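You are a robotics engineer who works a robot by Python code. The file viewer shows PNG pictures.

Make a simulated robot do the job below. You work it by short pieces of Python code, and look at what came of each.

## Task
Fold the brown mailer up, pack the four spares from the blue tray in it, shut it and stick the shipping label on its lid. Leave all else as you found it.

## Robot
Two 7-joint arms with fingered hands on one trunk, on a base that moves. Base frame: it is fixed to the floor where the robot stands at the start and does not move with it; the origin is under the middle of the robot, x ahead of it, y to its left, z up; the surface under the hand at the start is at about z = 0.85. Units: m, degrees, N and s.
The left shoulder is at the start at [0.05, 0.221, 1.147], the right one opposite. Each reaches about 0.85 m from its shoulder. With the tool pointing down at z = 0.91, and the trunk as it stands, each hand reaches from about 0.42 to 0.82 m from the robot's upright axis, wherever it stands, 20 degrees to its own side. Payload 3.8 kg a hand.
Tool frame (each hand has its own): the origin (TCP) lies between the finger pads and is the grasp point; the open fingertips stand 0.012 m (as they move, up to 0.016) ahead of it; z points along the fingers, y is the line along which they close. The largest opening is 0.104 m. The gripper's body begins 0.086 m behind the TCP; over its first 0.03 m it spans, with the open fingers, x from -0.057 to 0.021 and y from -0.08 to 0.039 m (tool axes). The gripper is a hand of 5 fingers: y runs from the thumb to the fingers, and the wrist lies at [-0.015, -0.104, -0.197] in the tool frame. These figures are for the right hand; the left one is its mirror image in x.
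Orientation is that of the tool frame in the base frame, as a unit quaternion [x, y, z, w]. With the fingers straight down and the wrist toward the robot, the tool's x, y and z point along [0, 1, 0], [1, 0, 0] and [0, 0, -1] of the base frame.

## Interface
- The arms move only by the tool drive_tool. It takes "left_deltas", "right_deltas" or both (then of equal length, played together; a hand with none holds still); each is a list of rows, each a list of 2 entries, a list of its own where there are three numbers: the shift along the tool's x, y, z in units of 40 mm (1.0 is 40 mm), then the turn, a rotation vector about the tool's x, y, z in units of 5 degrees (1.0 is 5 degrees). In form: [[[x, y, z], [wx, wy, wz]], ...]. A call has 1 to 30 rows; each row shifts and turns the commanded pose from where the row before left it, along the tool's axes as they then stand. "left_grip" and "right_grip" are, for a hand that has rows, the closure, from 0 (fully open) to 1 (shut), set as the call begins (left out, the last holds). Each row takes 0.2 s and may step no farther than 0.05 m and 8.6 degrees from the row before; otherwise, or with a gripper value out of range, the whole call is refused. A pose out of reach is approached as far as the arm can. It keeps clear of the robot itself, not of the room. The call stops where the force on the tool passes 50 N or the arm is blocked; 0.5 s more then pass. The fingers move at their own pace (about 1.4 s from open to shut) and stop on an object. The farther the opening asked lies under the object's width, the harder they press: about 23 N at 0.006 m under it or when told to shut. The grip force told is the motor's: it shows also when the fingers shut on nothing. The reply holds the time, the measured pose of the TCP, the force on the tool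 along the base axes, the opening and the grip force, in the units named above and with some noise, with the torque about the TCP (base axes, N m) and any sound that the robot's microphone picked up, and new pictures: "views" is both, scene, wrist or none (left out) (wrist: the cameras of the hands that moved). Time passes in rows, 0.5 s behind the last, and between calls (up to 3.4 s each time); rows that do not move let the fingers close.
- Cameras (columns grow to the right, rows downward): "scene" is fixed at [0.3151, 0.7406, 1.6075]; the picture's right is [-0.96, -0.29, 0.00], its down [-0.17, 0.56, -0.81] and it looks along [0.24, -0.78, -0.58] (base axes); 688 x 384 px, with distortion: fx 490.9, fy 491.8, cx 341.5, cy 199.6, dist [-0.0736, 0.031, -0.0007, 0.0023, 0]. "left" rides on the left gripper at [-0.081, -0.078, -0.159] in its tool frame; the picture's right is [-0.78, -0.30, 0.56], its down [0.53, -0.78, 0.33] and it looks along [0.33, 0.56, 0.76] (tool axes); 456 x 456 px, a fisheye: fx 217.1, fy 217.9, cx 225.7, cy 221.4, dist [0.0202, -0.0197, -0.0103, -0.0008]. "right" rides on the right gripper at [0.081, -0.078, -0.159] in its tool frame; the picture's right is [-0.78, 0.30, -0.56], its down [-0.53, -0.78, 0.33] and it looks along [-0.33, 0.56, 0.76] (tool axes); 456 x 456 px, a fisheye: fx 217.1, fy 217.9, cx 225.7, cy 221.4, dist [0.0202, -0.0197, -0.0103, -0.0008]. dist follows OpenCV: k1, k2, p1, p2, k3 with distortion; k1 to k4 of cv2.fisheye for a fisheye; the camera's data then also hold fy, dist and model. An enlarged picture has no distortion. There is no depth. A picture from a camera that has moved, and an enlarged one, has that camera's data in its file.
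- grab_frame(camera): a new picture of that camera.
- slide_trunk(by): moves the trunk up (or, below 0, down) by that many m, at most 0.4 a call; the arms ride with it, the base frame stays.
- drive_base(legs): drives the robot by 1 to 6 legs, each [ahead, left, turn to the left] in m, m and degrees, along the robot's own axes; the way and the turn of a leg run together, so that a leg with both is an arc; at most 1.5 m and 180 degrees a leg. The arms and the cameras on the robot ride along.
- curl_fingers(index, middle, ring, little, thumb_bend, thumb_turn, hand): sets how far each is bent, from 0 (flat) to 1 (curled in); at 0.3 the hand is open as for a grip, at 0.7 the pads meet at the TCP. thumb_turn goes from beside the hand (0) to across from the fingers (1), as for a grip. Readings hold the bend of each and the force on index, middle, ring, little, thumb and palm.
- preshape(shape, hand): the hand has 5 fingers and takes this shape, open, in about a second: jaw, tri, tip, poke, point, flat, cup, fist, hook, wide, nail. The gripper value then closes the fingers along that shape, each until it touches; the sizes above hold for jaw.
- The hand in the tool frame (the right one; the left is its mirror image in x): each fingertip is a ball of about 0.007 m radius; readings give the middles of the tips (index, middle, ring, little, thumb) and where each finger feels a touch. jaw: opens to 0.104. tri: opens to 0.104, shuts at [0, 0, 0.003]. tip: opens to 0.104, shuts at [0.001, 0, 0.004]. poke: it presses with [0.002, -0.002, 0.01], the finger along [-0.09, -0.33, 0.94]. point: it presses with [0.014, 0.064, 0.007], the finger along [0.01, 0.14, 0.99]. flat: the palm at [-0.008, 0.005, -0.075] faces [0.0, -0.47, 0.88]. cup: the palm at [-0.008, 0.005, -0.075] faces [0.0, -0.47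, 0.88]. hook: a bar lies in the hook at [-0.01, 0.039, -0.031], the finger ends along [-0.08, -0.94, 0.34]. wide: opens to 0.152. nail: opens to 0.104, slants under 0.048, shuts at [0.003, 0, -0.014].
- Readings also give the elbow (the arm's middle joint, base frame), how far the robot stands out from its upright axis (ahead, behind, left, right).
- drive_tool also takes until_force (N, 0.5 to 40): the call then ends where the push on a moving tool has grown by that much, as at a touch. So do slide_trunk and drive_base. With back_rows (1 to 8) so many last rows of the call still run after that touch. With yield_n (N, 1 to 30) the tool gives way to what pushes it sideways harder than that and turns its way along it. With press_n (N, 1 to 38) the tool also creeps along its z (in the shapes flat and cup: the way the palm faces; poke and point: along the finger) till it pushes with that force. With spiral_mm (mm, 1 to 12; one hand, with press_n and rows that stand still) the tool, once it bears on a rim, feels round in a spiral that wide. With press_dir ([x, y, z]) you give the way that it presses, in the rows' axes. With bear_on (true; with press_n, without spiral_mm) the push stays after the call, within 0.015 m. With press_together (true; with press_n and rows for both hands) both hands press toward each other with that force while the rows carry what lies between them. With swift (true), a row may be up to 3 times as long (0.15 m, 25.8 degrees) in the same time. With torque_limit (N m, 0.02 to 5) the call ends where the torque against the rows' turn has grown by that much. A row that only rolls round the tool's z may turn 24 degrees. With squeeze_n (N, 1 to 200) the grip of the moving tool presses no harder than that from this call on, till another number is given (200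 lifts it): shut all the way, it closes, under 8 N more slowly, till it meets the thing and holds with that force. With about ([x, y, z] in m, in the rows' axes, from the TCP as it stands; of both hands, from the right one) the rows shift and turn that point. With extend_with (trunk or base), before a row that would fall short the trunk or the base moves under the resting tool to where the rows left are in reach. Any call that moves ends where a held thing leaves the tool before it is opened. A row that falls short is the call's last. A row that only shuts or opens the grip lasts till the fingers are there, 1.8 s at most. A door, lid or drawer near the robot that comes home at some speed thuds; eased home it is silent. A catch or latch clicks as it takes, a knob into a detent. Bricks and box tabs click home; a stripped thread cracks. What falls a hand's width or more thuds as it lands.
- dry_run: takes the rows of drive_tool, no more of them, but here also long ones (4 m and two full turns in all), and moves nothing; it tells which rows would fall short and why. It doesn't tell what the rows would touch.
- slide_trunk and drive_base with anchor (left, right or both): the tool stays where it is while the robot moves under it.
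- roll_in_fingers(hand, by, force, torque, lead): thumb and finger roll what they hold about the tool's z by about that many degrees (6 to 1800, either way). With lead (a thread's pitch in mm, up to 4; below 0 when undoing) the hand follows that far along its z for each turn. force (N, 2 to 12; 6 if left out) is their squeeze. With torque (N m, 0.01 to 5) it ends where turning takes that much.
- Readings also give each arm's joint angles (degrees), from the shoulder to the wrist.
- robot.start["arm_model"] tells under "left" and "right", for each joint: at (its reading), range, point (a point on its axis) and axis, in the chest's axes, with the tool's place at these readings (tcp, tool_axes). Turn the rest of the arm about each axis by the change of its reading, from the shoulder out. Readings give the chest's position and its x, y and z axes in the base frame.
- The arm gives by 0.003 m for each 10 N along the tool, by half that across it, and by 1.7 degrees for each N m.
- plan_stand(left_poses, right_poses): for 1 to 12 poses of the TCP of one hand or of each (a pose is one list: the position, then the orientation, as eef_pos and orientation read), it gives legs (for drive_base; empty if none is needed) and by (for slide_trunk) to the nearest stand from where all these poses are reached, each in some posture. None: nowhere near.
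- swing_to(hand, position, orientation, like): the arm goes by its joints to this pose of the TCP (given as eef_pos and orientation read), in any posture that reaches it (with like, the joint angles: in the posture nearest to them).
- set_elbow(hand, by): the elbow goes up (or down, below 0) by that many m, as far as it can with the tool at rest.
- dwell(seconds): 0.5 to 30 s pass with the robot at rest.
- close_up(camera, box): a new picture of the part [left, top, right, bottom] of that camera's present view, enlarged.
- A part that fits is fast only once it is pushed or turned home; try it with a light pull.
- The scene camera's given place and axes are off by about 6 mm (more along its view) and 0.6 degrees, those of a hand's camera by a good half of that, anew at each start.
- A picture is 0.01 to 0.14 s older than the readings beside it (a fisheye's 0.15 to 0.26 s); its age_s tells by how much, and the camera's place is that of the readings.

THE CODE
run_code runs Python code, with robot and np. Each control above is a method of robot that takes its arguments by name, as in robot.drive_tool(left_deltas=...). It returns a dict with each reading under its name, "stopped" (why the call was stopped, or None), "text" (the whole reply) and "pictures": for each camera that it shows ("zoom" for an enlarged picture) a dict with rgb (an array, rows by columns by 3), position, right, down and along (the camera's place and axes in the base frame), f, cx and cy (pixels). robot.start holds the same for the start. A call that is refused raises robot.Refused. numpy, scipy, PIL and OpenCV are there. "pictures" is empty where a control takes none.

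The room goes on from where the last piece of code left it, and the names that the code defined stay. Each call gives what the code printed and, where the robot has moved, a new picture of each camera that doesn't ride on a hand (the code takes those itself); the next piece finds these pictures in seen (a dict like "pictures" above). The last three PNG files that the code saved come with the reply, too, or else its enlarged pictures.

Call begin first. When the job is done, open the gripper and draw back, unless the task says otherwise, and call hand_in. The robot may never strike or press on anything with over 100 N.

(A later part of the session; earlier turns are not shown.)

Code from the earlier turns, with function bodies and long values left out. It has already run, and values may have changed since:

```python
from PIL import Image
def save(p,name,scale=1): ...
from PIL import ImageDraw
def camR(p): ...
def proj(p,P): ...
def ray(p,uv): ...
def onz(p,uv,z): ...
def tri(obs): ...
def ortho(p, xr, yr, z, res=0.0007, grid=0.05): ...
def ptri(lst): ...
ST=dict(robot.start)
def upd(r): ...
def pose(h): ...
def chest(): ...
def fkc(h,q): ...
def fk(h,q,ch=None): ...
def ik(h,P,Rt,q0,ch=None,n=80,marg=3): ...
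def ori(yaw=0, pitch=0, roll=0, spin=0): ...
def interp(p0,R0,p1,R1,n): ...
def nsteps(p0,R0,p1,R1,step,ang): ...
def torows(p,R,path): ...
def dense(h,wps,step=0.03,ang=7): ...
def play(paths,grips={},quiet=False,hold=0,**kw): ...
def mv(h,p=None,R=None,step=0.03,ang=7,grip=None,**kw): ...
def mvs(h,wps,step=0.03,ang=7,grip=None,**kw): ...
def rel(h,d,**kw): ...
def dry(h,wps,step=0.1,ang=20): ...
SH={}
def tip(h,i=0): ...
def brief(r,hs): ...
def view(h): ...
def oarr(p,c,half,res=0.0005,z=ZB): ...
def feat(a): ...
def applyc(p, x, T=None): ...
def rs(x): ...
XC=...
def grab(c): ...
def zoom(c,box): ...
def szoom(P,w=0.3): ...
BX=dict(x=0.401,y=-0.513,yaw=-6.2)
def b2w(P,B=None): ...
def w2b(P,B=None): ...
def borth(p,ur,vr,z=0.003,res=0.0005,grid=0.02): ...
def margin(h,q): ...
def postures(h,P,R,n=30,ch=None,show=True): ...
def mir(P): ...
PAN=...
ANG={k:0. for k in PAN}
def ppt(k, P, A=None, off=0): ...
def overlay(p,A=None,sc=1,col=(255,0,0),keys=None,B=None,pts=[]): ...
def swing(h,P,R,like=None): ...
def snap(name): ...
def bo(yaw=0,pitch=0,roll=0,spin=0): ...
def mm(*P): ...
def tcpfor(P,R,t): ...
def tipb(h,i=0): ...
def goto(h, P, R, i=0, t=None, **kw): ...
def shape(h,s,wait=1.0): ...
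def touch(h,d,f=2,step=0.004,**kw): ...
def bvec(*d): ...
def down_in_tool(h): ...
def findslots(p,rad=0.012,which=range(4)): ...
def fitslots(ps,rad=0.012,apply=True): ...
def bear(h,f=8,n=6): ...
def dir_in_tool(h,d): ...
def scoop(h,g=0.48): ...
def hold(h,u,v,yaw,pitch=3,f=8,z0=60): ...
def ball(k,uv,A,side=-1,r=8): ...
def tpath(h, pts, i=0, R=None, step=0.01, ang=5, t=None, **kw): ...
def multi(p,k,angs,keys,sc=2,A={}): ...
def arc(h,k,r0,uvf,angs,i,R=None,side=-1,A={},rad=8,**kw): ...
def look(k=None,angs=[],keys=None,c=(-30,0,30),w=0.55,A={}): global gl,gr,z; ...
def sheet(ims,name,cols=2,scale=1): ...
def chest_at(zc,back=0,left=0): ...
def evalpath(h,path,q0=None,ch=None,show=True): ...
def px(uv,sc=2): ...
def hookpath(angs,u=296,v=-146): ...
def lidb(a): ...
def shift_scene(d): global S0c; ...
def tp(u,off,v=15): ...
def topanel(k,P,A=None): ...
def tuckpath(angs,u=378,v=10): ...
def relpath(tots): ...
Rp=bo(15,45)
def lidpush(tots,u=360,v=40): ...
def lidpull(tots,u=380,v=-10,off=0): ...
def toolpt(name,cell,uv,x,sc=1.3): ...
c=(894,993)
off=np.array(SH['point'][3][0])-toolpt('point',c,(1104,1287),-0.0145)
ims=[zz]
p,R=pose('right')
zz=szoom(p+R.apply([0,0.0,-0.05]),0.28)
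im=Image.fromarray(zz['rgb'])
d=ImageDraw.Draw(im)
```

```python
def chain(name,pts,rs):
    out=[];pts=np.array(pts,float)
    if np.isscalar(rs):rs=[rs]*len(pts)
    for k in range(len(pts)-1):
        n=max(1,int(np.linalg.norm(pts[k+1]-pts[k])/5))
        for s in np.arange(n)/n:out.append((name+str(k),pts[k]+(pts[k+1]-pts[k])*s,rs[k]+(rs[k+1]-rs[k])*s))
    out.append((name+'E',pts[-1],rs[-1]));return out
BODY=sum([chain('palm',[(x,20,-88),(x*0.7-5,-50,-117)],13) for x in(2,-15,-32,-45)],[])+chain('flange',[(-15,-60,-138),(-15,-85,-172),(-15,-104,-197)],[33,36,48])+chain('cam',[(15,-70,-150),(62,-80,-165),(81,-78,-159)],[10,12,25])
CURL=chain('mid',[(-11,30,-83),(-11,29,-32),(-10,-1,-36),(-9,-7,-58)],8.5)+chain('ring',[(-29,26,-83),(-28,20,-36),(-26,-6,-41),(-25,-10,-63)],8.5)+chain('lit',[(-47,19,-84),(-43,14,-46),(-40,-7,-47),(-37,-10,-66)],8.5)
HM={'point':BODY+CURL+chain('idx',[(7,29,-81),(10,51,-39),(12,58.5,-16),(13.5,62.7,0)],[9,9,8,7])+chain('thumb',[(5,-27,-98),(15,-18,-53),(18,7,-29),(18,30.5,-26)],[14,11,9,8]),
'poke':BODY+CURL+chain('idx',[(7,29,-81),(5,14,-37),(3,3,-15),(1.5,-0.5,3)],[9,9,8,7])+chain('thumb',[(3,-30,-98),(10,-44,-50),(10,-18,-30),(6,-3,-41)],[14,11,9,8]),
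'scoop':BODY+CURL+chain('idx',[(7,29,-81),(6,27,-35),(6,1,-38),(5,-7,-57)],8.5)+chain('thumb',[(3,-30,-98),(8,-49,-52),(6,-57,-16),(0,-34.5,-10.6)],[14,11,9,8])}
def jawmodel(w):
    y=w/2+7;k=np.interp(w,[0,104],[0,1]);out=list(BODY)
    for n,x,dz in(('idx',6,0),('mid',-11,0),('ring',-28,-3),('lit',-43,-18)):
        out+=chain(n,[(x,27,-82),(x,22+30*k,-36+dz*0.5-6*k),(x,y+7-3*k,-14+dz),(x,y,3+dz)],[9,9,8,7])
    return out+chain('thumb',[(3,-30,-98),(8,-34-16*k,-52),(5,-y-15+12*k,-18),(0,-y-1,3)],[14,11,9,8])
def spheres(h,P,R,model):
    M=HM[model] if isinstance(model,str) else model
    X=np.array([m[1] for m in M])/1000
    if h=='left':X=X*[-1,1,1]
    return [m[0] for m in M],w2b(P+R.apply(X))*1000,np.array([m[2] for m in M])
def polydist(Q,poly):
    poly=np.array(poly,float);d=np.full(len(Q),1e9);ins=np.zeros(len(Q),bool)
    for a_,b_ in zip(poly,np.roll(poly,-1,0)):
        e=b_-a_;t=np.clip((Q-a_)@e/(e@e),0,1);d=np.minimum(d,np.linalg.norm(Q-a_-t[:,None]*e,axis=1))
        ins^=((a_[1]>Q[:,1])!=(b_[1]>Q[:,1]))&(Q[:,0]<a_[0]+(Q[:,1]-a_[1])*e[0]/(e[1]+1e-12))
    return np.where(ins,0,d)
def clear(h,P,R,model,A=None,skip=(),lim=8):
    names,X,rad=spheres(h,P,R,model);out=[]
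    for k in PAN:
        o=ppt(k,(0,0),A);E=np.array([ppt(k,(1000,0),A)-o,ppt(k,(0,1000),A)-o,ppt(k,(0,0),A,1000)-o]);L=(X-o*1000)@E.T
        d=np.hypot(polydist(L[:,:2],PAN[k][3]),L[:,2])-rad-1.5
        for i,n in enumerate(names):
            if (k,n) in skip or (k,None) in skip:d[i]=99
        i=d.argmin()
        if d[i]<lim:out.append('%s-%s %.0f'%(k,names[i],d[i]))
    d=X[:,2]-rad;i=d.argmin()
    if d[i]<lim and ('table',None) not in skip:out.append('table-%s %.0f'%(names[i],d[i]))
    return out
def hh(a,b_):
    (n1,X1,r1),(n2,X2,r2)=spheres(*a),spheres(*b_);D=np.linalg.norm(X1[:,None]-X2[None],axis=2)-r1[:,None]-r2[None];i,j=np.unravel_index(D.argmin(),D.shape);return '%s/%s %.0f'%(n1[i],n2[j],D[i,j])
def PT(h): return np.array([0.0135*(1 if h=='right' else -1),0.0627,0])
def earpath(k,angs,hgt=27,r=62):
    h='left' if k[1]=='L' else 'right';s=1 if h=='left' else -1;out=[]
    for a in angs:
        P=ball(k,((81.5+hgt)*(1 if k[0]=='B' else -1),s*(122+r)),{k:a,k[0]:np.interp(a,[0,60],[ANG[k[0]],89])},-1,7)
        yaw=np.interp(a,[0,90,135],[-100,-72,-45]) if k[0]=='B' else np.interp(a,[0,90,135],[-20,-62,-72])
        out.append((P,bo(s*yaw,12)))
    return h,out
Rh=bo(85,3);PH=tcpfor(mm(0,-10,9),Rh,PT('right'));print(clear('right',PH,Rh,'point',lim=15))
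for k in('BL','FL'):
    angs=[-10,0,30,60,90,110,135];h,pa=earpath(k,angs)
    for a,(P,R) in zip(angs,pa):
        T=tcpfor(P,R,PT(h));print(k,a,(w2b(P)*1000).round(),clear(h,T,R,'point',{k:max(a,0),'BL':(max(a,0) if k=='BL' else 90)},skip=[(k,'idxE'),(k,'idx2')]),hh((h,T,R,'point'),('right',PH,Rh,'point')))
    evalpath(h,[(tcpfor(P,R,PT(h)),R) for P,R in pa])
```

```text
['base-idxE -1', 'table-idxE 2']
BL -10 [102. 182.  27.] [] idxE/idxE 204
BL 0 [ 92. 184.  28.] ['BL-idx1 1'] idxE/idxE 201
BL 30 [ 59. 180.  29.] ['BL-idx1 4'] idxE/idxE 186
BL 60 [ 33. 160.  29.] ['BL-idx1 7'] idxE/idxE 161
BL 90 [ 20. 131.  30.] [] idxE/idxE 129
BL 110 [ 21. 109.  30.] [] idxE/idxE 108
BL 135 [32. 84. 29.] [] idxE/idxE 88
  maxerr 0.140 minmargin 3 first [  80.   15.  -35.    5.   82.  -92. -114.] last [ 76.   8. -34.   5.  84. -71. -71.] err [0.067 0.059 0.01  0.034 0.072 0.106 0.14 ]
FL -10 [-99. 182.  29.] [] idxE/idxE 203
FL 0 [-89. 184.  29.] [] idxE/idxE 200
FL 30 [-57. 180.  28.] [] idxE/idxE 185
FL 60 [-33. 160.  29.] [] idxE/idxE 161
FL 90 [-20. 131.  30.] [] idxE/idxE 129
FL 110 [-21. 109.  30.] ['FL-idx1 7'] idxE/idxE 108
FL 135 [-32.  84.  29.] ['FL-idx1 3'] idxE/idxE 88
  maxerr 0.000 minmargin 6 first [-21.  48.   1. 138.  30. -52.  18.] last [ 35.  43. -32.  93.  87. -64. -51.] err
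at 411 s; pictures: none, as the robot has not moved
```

```python
def earpath(k,angs,hgt=27,r=62):
    h='left' if k[1]=='L' else 'right';s=1 if h=='left' else -1;out=[]
    for a in angs:
        P=ball(k,((81.5+hgt)*(1 if k[0]=='B' else -1),s*(122+r)),{k:a,k[0]:np.interp(a,[0,60],[ANG[k[0]],89])},-1,7)
        yaw=np.interp(a,[0,90,135],[-100,-72,-45]) if k[0]=='B' else np.interp(a,[0,90,135],[-35,-62,-72])
        out.append((P,bo(s*yaw,12)))
    return h,out
for fw in(0.05,0.08):
  for zc in(1.12,1.16,1.2):
    print(fw,zc);ch=chest_at(zc,-fw)
    for k in('BL','FL','BR','FR'):
        h,pa=earpath(k,[-10,30,60,90,135]);evalpath(h,[(tcpfor(P,R,PT(h)),R) for P,R in pa],[60,40,-40,80,80,-75,-50],ch)
rel('left',[0,0,0.025],quiet=True);p,R=pose('left');mv('left',p+bvec(-30,50,90),quiet=True)
```

```text
0.05 1.12
  maxerr 0.000 minmargin 13 first [  83.   23.  -42.   22.   94. -102. -101.] last [ 36.  59. -32. 123.  63. -54.   3.] err 
  maxerr 0.037 minmargin 3 first [ 13. 122. -35. 141.  70.   2.  24.] last [-28. 144.   7. 117.  39.  27.  55.] err [0.037 0.    0.    0.    0.   ]
  maxerr 0.201 minmargin 3 first [  88.   18.  -44.   11.   92. -103. -107.] last [ 88.   9. -38.   5.  84. -87. -65.] err [0.007 0.046 0.092 0.131 0.201]
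  maxerr 0.027 minmargin 3 first [ 11. 124. -33. 141.  79.   4.  15.] last [-29. 144.   9. 115.  35.  29.  58.] err [0.027 0.    0.    0.    0.   ]
0.05 1.16
  maxerr 0.193 minmargin 3 first [  84.   17.  -43.    7.   91.  -99. -111.] last [ 81.  10. -45.   5.  94. -81. -68.] err [0.012 0.041 0.086 0.125 0.193]
  maxerr 0.016 minmargin 3 first [ 31. 105. -57. 141.  38. -12.  42.] last [-40. 144.  10. 112.  43.  26.  48.] err [0.016 0.    0.    0.    0.   ]
  maxerr 0.022 minmargin 16 first [  79.   21.  -42.   20.   92.  -99. -105.] last [ 32.  53. -33. 116.  63. -52.  -6.] err [0.022 0.    0.    0.    0.   ]
  maxerr 0.006 minmargin 3 first [ 31. 105. -56. 141.  42. -12.  37.] last [ 31.  52. -28. 109.  90. -64. -45.] err [0.006 0.    0.    0.    0.   ]
0.05 1.2
  maxerr 0.177 minmargin 3 first [  79.   17.  -43.    6.   91.  -95. -114.] last [ 74.  10. -42.   5.  95. -76. -73.] err [0.027 0.027 0.071 0.109 0.177]
  maxerr 0.000 minmargin 5 first [ 24.  99. -58. 139.  13. -17.  61.] last [ 27.  53. -32. 106.  89. -57. -47.] err 
  maxerr 0.035 minmargin 18 first [  74.   21.  -42.   20.   92.  -95. -108.] last [ 28.  50. -35. 110.  61. -48. -10.] err [0.035 0.    0.    0.    0.   ]
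  maxerr 0.000 minmargin 7 first [ 21.  98. -54. 137.  23. -14.  50.] last [ 30.  52. -34. 104.  91. -59. -50.] err 
0.08 1.12
  maxerr 0.000 minmargin 14 first [  72.   33.  -38.   48.   99. -101.  -90.] last [ 31.  64. -30. 130.  62. -51.   7.] err 
  maxerr 0.055 minmargin 3 first [ 58. 112. -76. 141. 110. -16. -28.] last [ 60.  77. -61. 124. 105. -44. -39.] err [0.055 0.006 0.    0.    0.   ]
  maxerr 0.000 minmargin 13 first [  76.   29.  -40.   40.   97. -102.  -94.] last [ 33.  62. -31. 128.  64. -52.   3.] err 
  maxerr 0.045 minmargin 3 first [ 53. 112. -70. 141. 111. -15. -30.] last [ 54.  73. -53. 121. 105. -48. -41.] err [0.045 0.    0.    0.    0.   ]
0.08 1.16
  maxerr 0.000 minmargin 16 first [ 72.  28. -41.  35.  96. -99. -99.] last [ 26.  60. -33. 125.  58. -48.   3.] err 
  maxerr 0.034 minmargin 3 first [ 34. 108. -64. 141.  43.  -5.  34.] last [-36. 144.   6. 119.  51.  25.  39.] err [0.034 0.    0.    0.    0.   ]
  maxerr 0.000 minmargin 14 first [  78.   22.  -43.   20.   94. -101. -106.] last [ 28.  59. -33. 123.  61. -49.  -1.] err 
  maxerr 0.025 minmargin 3 first [ 32. 108. -61. 141.  50.  -6.  27.] last [-37. 144.   8. 116.  45.  26.  44.] err [0.025 0.    0.    0.    0.   ]
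0.08 1.2
  maxerr 0.198 minmargin 3 first [  76.   19.  -44.   11.   93.  -97. -112.] last [ 72.  11. -44.   5.  98. -79. -75.] err [0.004 0.047 0.092 0.129 0.198]
  maxerr 0.010 minmargin 3 first [ 41. 102. -78. 141.   7. -13.  63.] last [-63. 119.  36. 113. 153. -18. -81.] err [0.01 0.   0.   0.   0.  ]
  maxerr 0.191 minmargin 3 first [  79.   16.  -44.    5.   92.  -97. -116.] last [ 72.  10. -34.   5.  88. -79. -76.] err [0.013 0.039 0.083 0.121 0.191]
  maxerr 0.001 minmargin 3 first [ 40. 102. -76. 141.  14. -13.  55.] last [ 24.  55. -31. 111.  91. -57. -48.] err 
  !! off by 0.0072 m 0.0 deg [48.5, 37.1, -26.6, 62.7, 89.1, -88.1, -79.9]
at 414 s; pictures: scene
```

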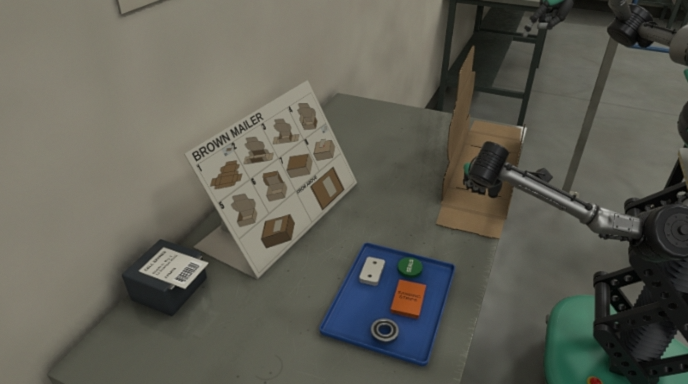

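```python
mv('left',mm(-70,280,170),bo(-70,5),quiet=True)
mv('right',mm(-80,-260,200),bo(60,5),quiet=True)
r=upd(robot.slide_trunk(by=-0.055));r=upd(robot.drive_base(legs=[[0.08,0,0]]));print(ST['robot x, y, heading'],ST['chest position'])
mv('left',mm(0,250,130),bo(-75,5),quiet=True);mv('right',mm(-20,-240,130),bo(75,5),quiet=True)
z=szoom(mm(0,0,0),0.6);gl=grab('left');gr=grab('right')
for p in(z,gl,gr):fitslots([p],apply=False)
def earpath(k,angs,hgt=27,r=62):
    h='left' if k[1]=='L' else 'right';s=1 if h=='left' else -1;out=[]
    for a in angs:
        P=ball(k,((81.5+hgt)*(1 if k[0]=='B' else -1),s*(122+r)),{k:a,k[0]:np.interp(a,[0,60],[ANG[k[0]],89])},-1,7)
        yaw=np.interp(a,[0,90,135],[-97,-72,-45]) if k[0]=='B' else np.interp(a,[0,90,135],[-60,-66,-72])
        out.append((P,bo(s*yaw,12)))
    return h,out
for k in('BL','FL'):
    angs=[-10,0,30,60,90,110,135];h,pa=earpath(k,angs)
    for a,(P,R) in zip(angs,pa):
        T=tcpfor(P,R,PT(h));print(k,a,clear(h,T,R,'point',{k:max(a,0),'BL':(max(a,0) if k=='BL' else 90)},skip=[(k,'idxE'),(k,'idx2')]))
    evalpath(h,[(tcpfor(P,R,PT(h)),R) for P,R in pa])
look(c=(20,0,60),w=0.7)
```

```text
[-0.2023, -0.4587, -5.2] [-0.1866, -0.4625, 1.1391]
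slots 2 [ 0.2676 -0.502  -3.9707] res [-0.  0.  0. -0.]
slots: too few 1
slots: too few 1
BL -10 []
BL 0 ['BL-idx1 1']
BL 30 ['BL-idx1 4']
BL 60 ['BL-idx1 7']
BL 90 []
BL 110 []
BL 135 []
  maxerr 0.000 minmargin 14 first [  68.   29.  -29.   45.   90. -101.  -90.] last [ 19.  49. -18. 127.  57. -61.  -4.] err 
FL -10 []
FL 0 ['FL-idx1 3']
FL 30 []
FL 60 []
FL 90 []
FL 110 ['FL-idx1 7']
FL 135 ['FL-idx1 3']
  maxerr 0.000 minmargin 9 first [-21.  44.  28. 135.  87. -72. -43.] last [ 19.  49. -13. 120.  84. -70. -38.] err
at 422 s; pictures: scene, a.png, b.png
```

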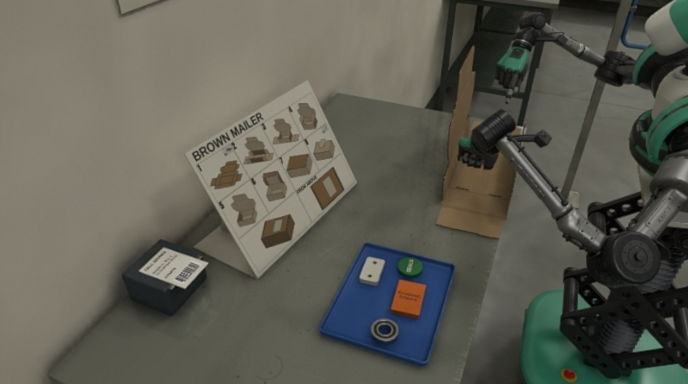

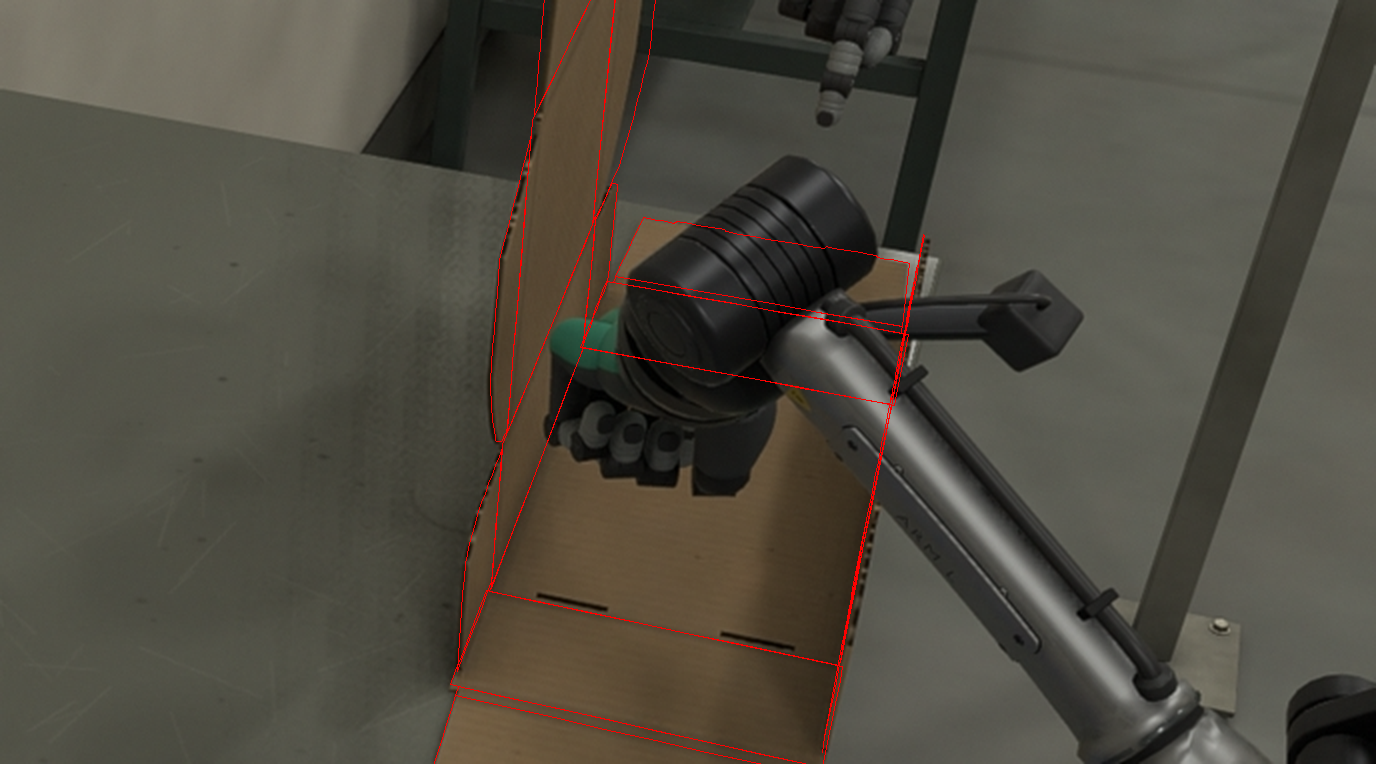

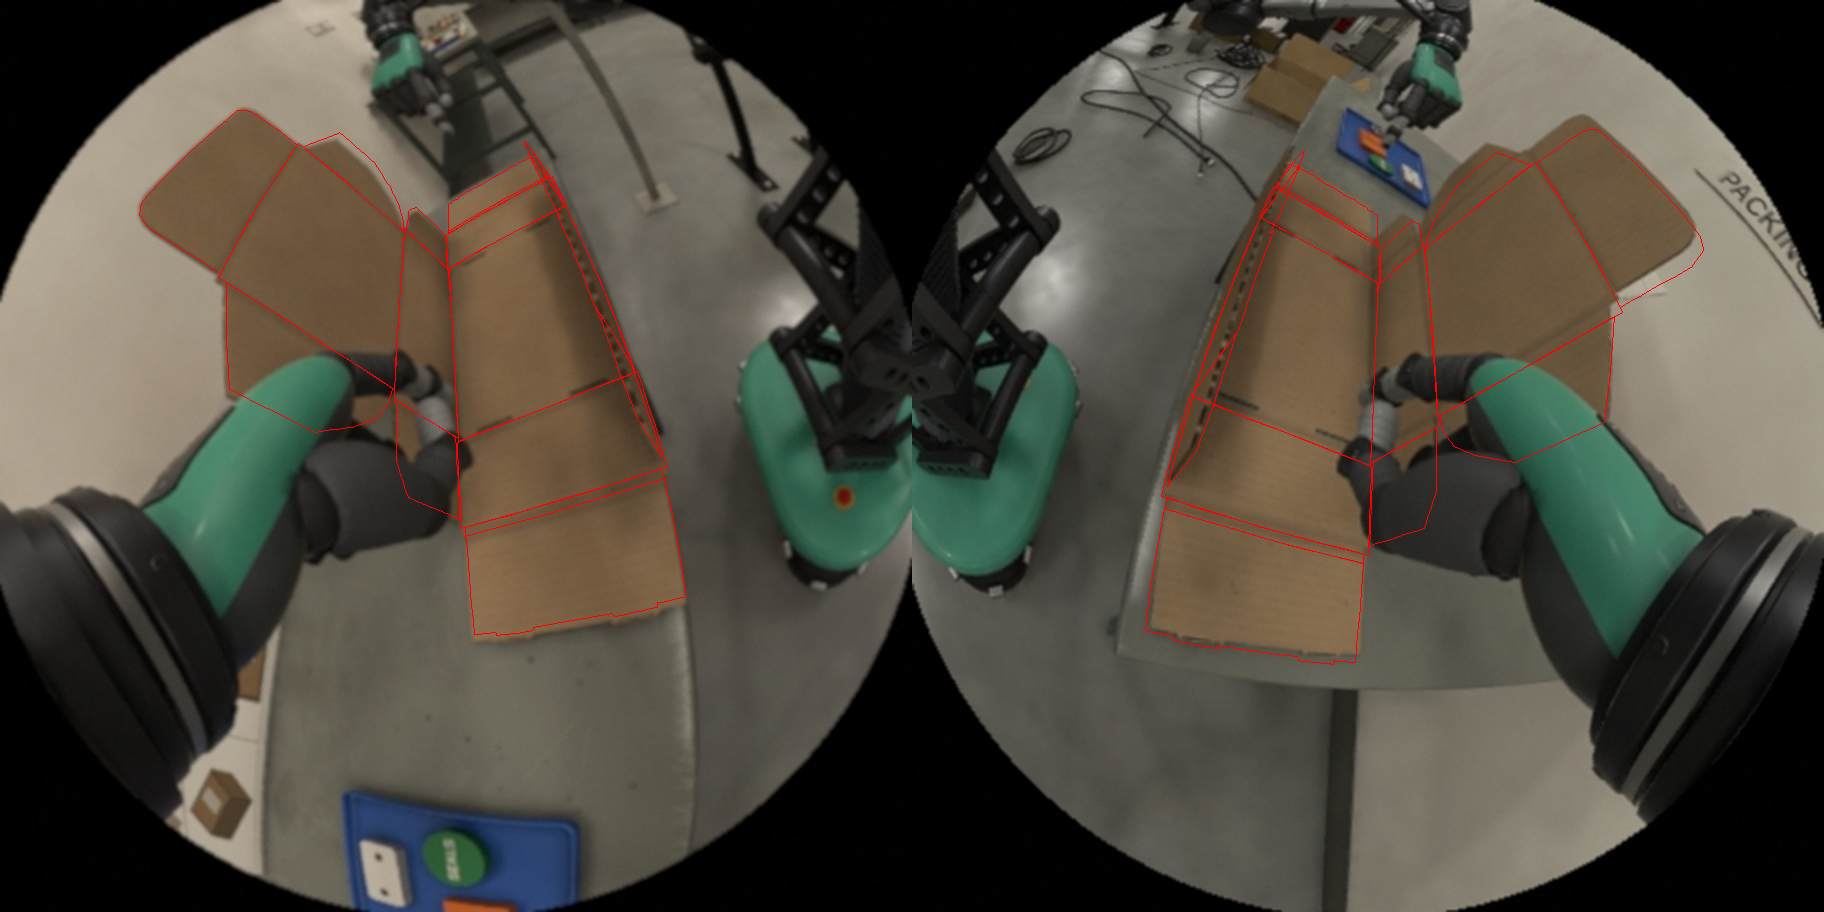

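```python
def hzoom(h,P,w=0.3):
    p=grab(h);uv=proj(p,np.array(P,float));hw=np.arctan(w/2/np.linalg.norm(np.array(P)-p['position']))*217
    hw=min(hw,uv[0],uv[1],456-uv[0],456-uv[1])
    return zoom(h,[uv[0]-hw,uv[1]-hw,uv[0]+hw,uv[1]+hw])
zl=hzoom('left',mm(0,60,0),0.35);zr=hzoom('right',mm(0,-60,0),0.35)
for p in(zl,zr):
    for a_,b_,s in findslots(p):print(np.array(a_)*1000,(w2b(b_)*1000).round(1),round(s,2))
ims=[]
for h in('left','right'):
    zz=szoom(tip(h),0.2);im=Image.fromarray(zz['rgb']);u,v=proj(zz,tip(h));d=ImageDraw.Draw(im);d.ellipse([u-24,v-24,u+24,v+24],outline='red');ims.append(im.crop((194,41,494,341)))
sheet(ims,'a.png',2,1.5);sheet([overlay(p,sc=2) for p in(zl,zr)],'b.png')
```

```text
[ 43.5 118.7] [ 43.5 123.7   2. ] 0.94
[-43.5 118.7] [-43.5 123.2   2. ] 0.74
[  43.5 -118.7] [  43.  -112.7    2. ] 0.87
[ 43.5 118.7] [ 33.5 125.7   2. ] 0.93
[-43.5 118.7] [-53.  123.2   2. ] 0.78
[ -43.5 -118.7] [ -45.  -114.7    2. ] 0.73
at 422 s; pictures: a.png, b.png
```

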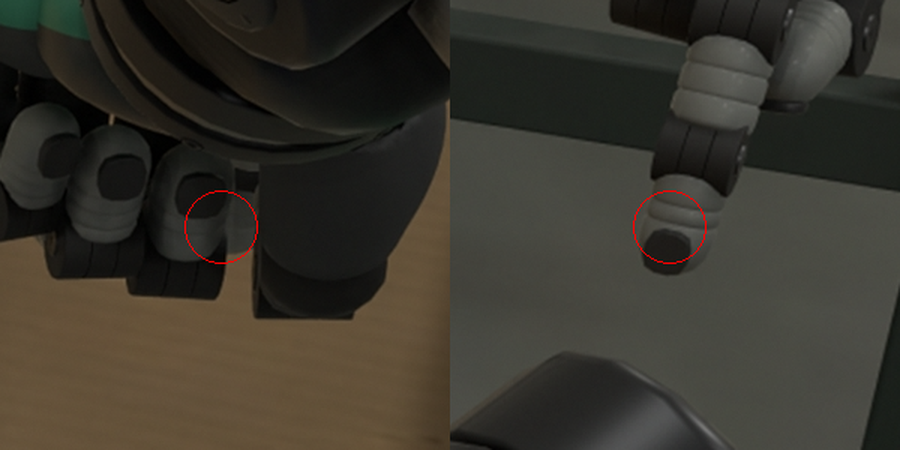

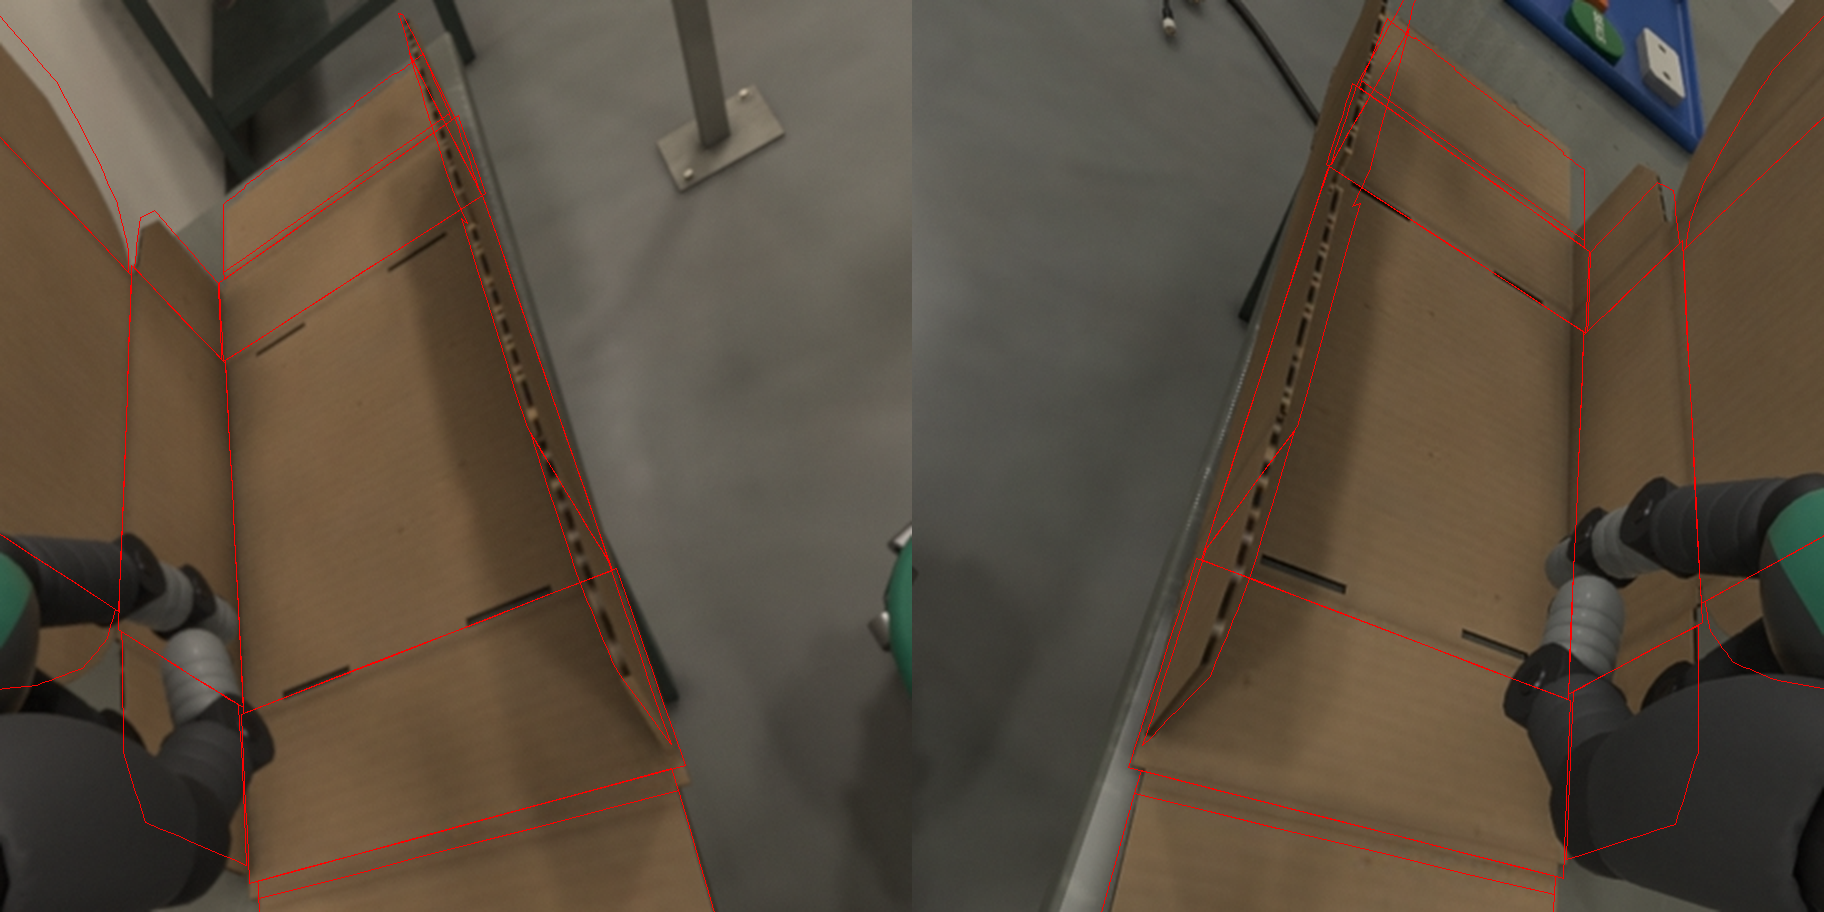

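```python
BX['y']+=0.0045;BX['x']-=0.0005;BX['yaw']=-4.2;shift_scene([-0.0005,0.0035,0]);ANG['WR']=4;ANG['F']=92
goto('right',mm(0,-30,130),bo(85,3),quiet=True)
hold('right',0,-10,85,f=12,z0=60)
h,pa=earpath('BL',[-12]);P0,R0_=pa[0]
tpath('left',[(mm(100,235,110),R0_),(mm(105,225,30),R0_)],0,step=0.025,ang=7,quiet=True)
tpath('left',pa,0,until_force=3);print(tipb('left'),ST['left_joint angles'])
h,pa=earpath('BL',range(-5,61,5));tpath('left',pa,0,hold=3);print(ST['left_mean force'],ST['right_force'])
look(A={'BL':60,'B':89},c=(30,60,50),w=0.5,keys=['base','B','BL','lid','WL','F','FL'])
```

```text
t=427 | R p=[0.2692, -0.5724, 0.8547] F=[-1.1, -0.3, 2.1] w=0.0 ff=[1.3, 0.1, 0.1, 0.0, 0.1, 0.0] touch=[(0, [0.0147, 0.0631, 0.0062])] || stopped in row 4 (right hand): the force on the tool changed by as much as was asked; the commanded pose now lies on the row's line, as far along as the tool got
t=429 | R p=[0.2692, -0.5734, 0.8515] F=[-0.8, -2.9, 11.5] w=0.0 ff=[11.6, 0.0, 0.0, 0.1, 0.0, 0.1] touch=[(0, [0.0149, 0.0653, 0.0038])]
hold [-0.3 -9.6  7.3]
t=434 | L p=[0.4093, -0.2709, 0.8653] F=[-0.5, 0.6, -0.4] w=0.0957 ff=[0.0, 0.1, 0.0, 0.0, 0.0, 0.1]
[104.5 179.7  27.4] [67.4, 28.5, -26.9, 44.8, 87.4, -101.8, -90.6]
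t=437 | L p=[0.3195, -0.2798, 0.8674] F=[0.3, 0.8, -1.0] w=0.0 ff=[0.9, 0.1, 0.1, 0.0, 0.0, 0.0] touch=[(0, [-0.0195, 0.0678, 0.0055])]
[1.1, 0.49, -0.26] [-0.2, 0.7, 11.9]
at 437 s; pictures: scene, a.png, b.png
```

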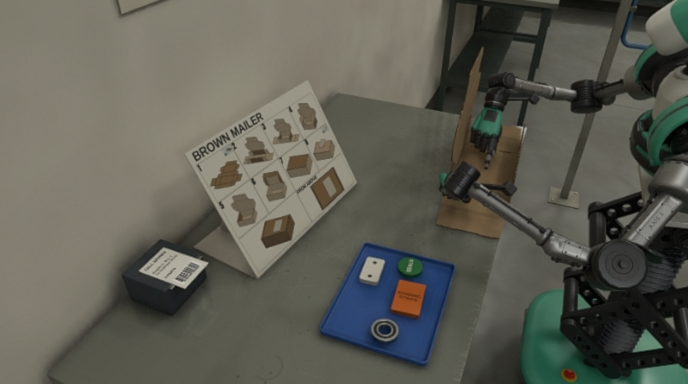

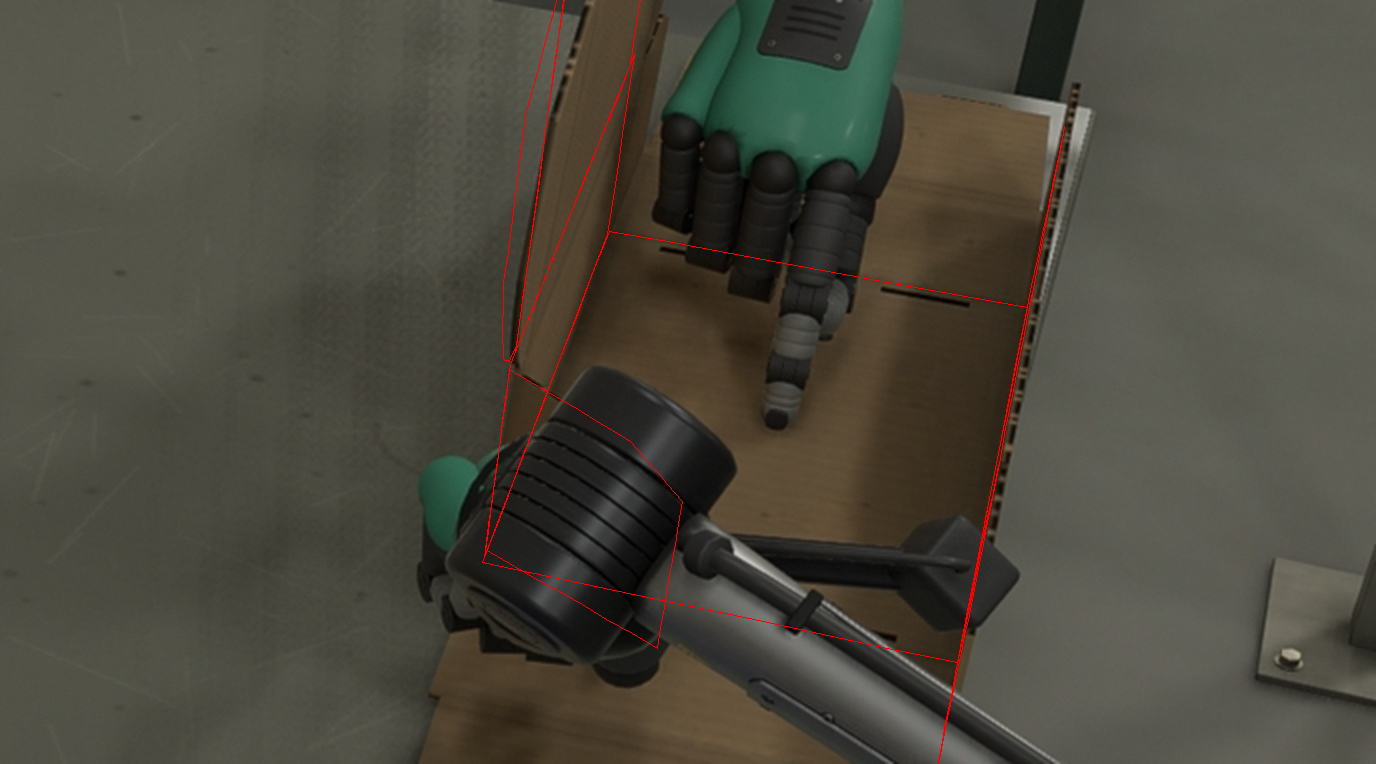

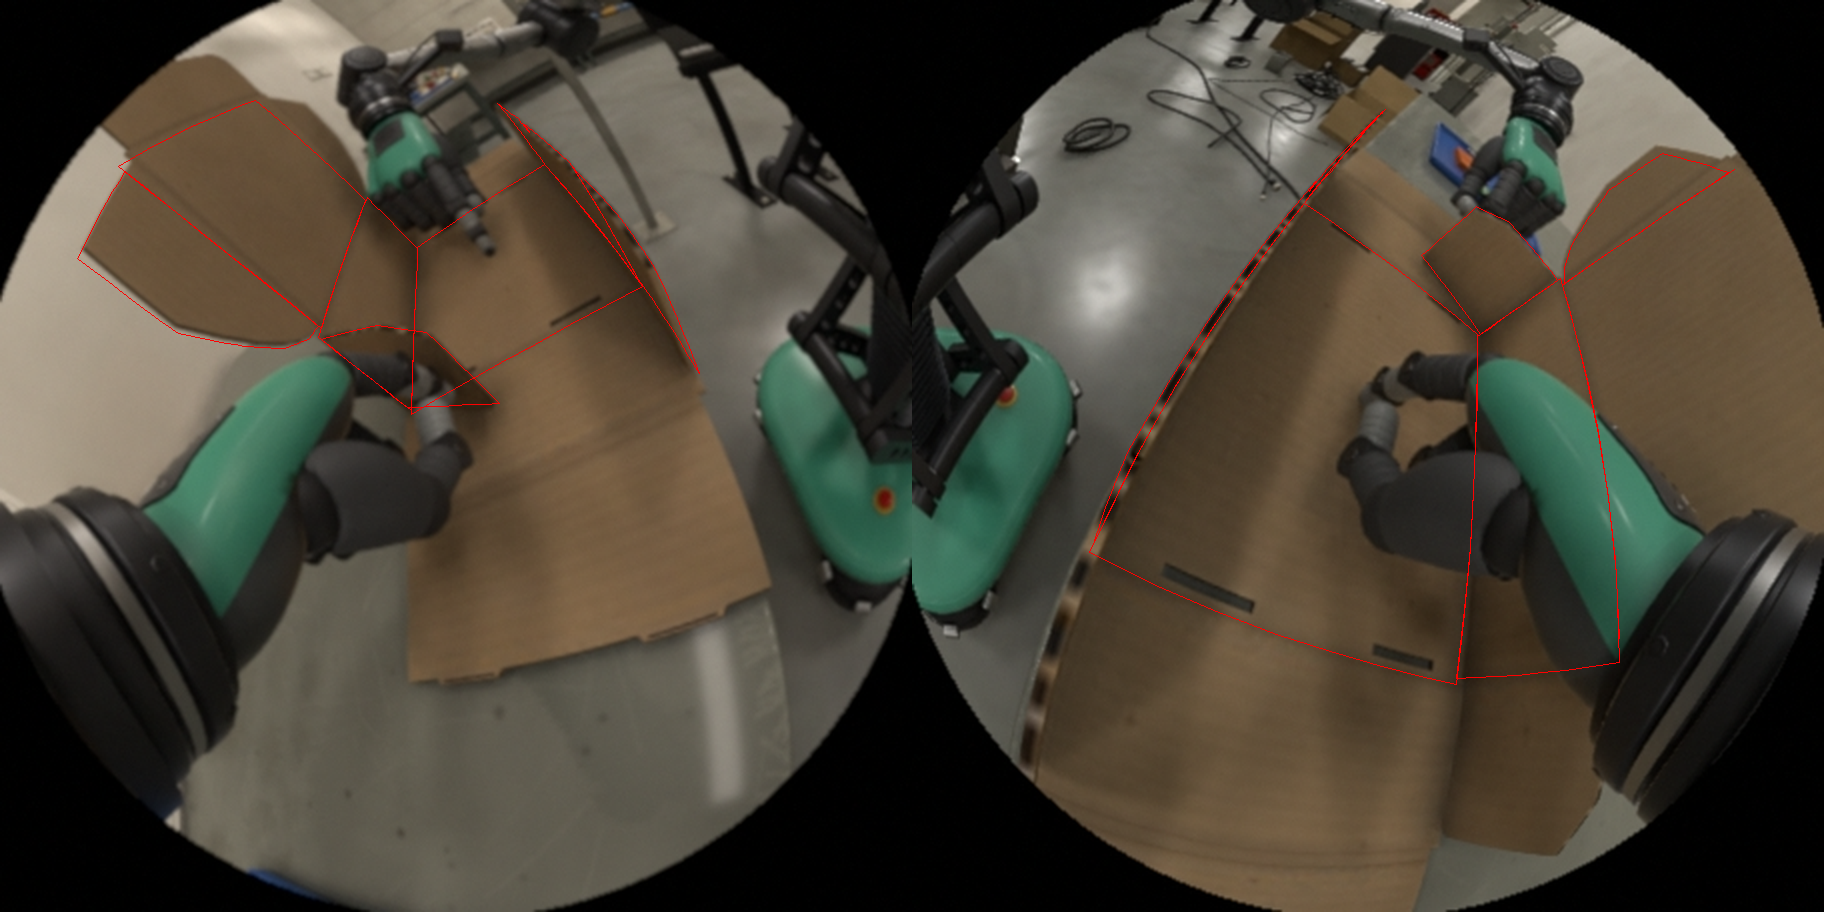

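```python
h,pa=earpath('BL',list(range(65,131,5))+[132],hgt=25);tpath('left',pa,0,hold=5);print(ST['left_mean force'],ST['right_force'])
K=['base','B','BL','lid','WL']
im1=[overlay(grab(c),{'BL':132,'B':89},sc=2,keys=K) for c in('left','right')]
h,pa=earpath('BL',[120,105,90,75,65],hgt=25);tpath('left',pa,0,step=0.015,quiet=True)
im1+=[overlay(grab(c),{'BL':90,'B':89},sc=2,keys=K) for c in('left','right')]
sheet(im1,'a.png',2)
```

```text
t=441 | L p=[0.2779, -0.3579, 0.8659] F=[-0.7, 1.8, 0.7] w=0.0 ff=[1.2, 0.0, 0.0, 0.0, 0.0, 0.0] touch=[(0, [-0.0105, 0.0701, 0.0046])]
[0.02, 0.97, 0.17] [-0.1, -1.1, 12.5]
at 444 s; pictures: scene, a.png
```

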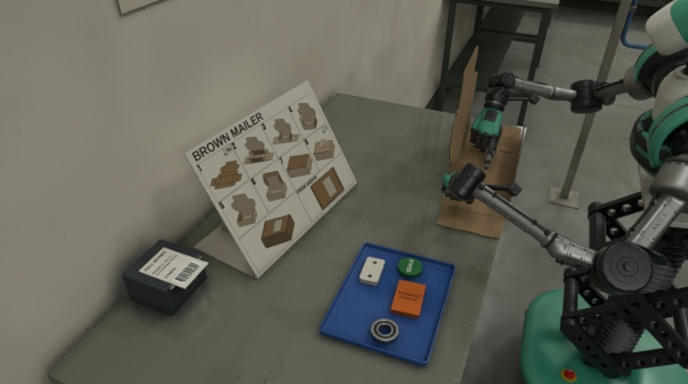

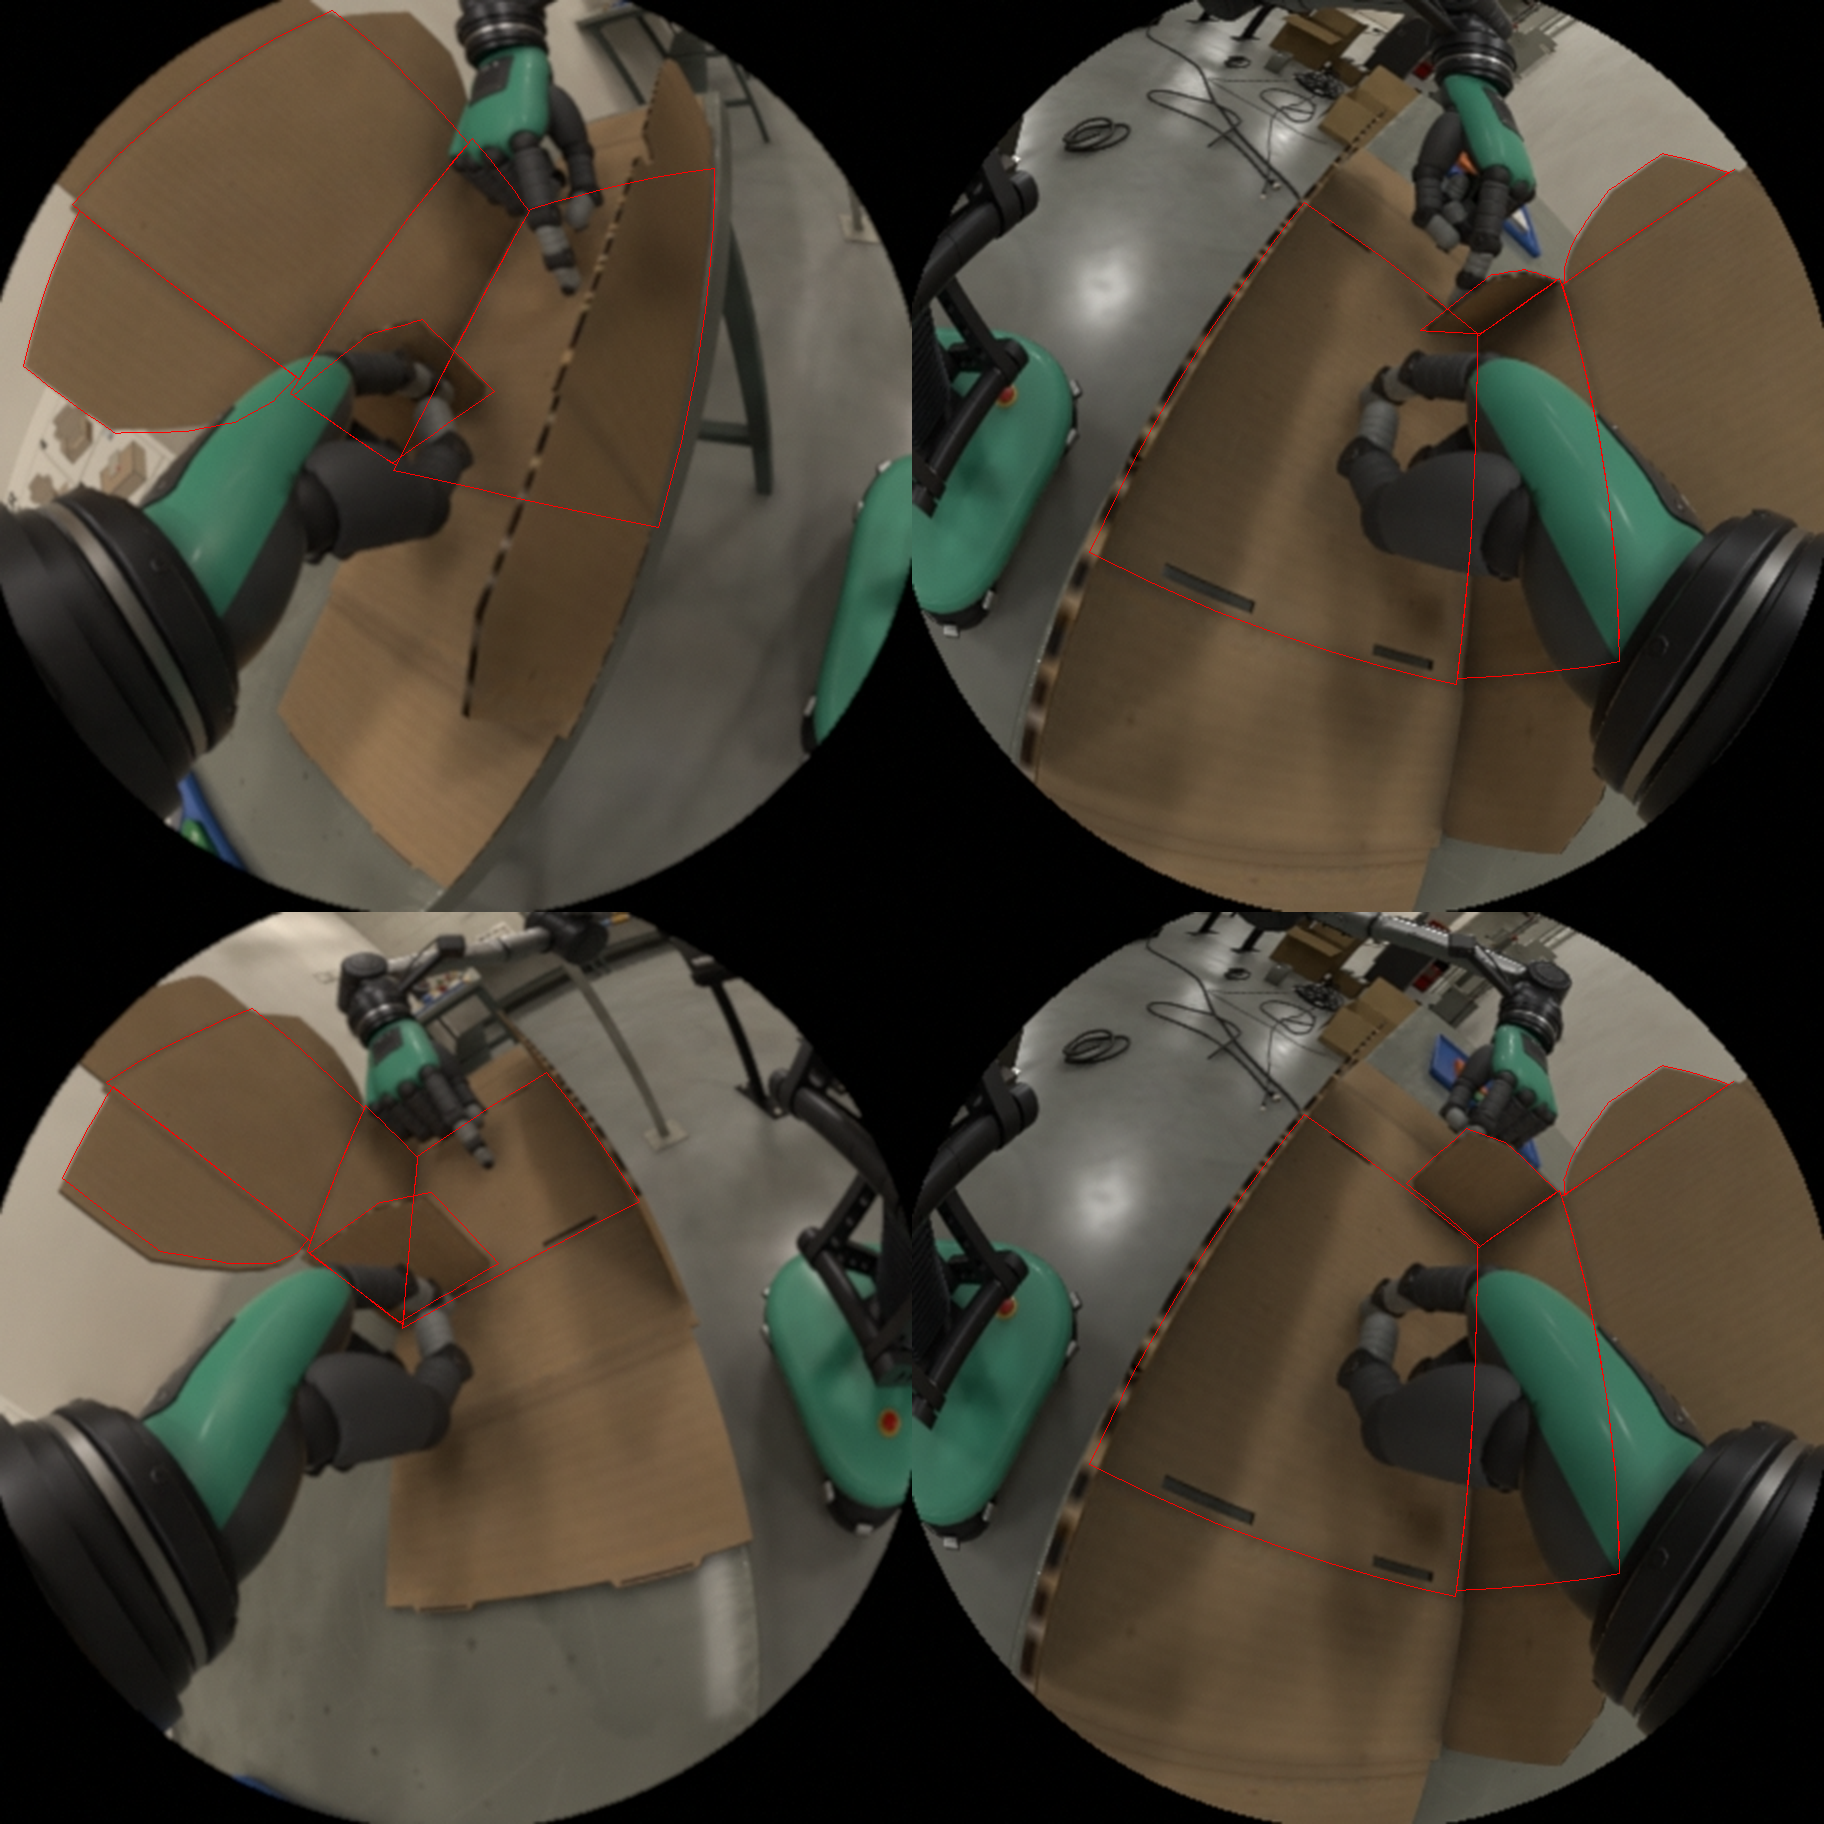

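```python
ANG['B']=88
h,pa=earpath('BL',list(range(80,136,10))+[136],hgt=25);tpath('left',pa,0,hold=3)
h,pa=earpath('BL',[120,105,90,75],hgt=25);tpath('left',pa,0,step=0.015,quiet=True);ANG['BL']=91
h,pa=earpath('FL',[-12]);P0,R0_=pa[0]
tpath('left',[(mm(0,200,40),None or pose('left')[1]),(mm(-20,235,110),R0_),(mm(-105,225,110),R0_),(mm(-108,215,30),R0_)],0,step=0.025,ang=7)
tpath('left',pa,0,until_force=3);print(tipb('left'),ST['left_joint angles'])
h,pa=earpath('FL',range(-5,61,5));tpath('left',pa,0,hold=2);print(ST['left_mean force'])
K=['base','F','FL','BL'];im1=[overlay(grab(c),{'FL':60,'F':90},sc=2,keys=K) for c in('left','right')]
sheet(im1,'a.png',2)
```

```text
t=447 | L p=[0.2756, -0.3631, 0.863] F=[-0.3, 1.1, 0.6] w=0.0963 ff=[1.0, 0.0, 0.0, 0.0, 0.0, 0.0] touch=[(0, [-0.0104, 0.0677, 0.0046])]
t=452 | L p=[0.16, -0.2152, 0.8661] F=[-0.1, -0.3, -0.6] w=0.0963 ff=[0.0, 0.1, 0.1, 0.0, 0.1, 0.1]
t=454 | L p=[0.1648, -0.2484, 0.8679] F=[-0.3, 0.9, -0.5] w=0.0963 ff=[0.0, 0.1, 0.0, 0.0, 0.0, 0.0]
[-101.3  181.8   30.9] [-20.6, 41.7, 29.0, 135.3, 86.7, -74.7, -43.5]
t=458 | L p=[0.2363, -0.2745, 0.8661] F=[-0.2, 0.9, -0.6] w=0.0963 ff=[0.9, 0.0, 0.1, 0.1, 0.1, 0.1] touch=[(0, [-0.01, 0.0688, 0.0048])]
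[-0.47, 0.78, 0.06]
at 458 s; pictures: scene, a.png
```

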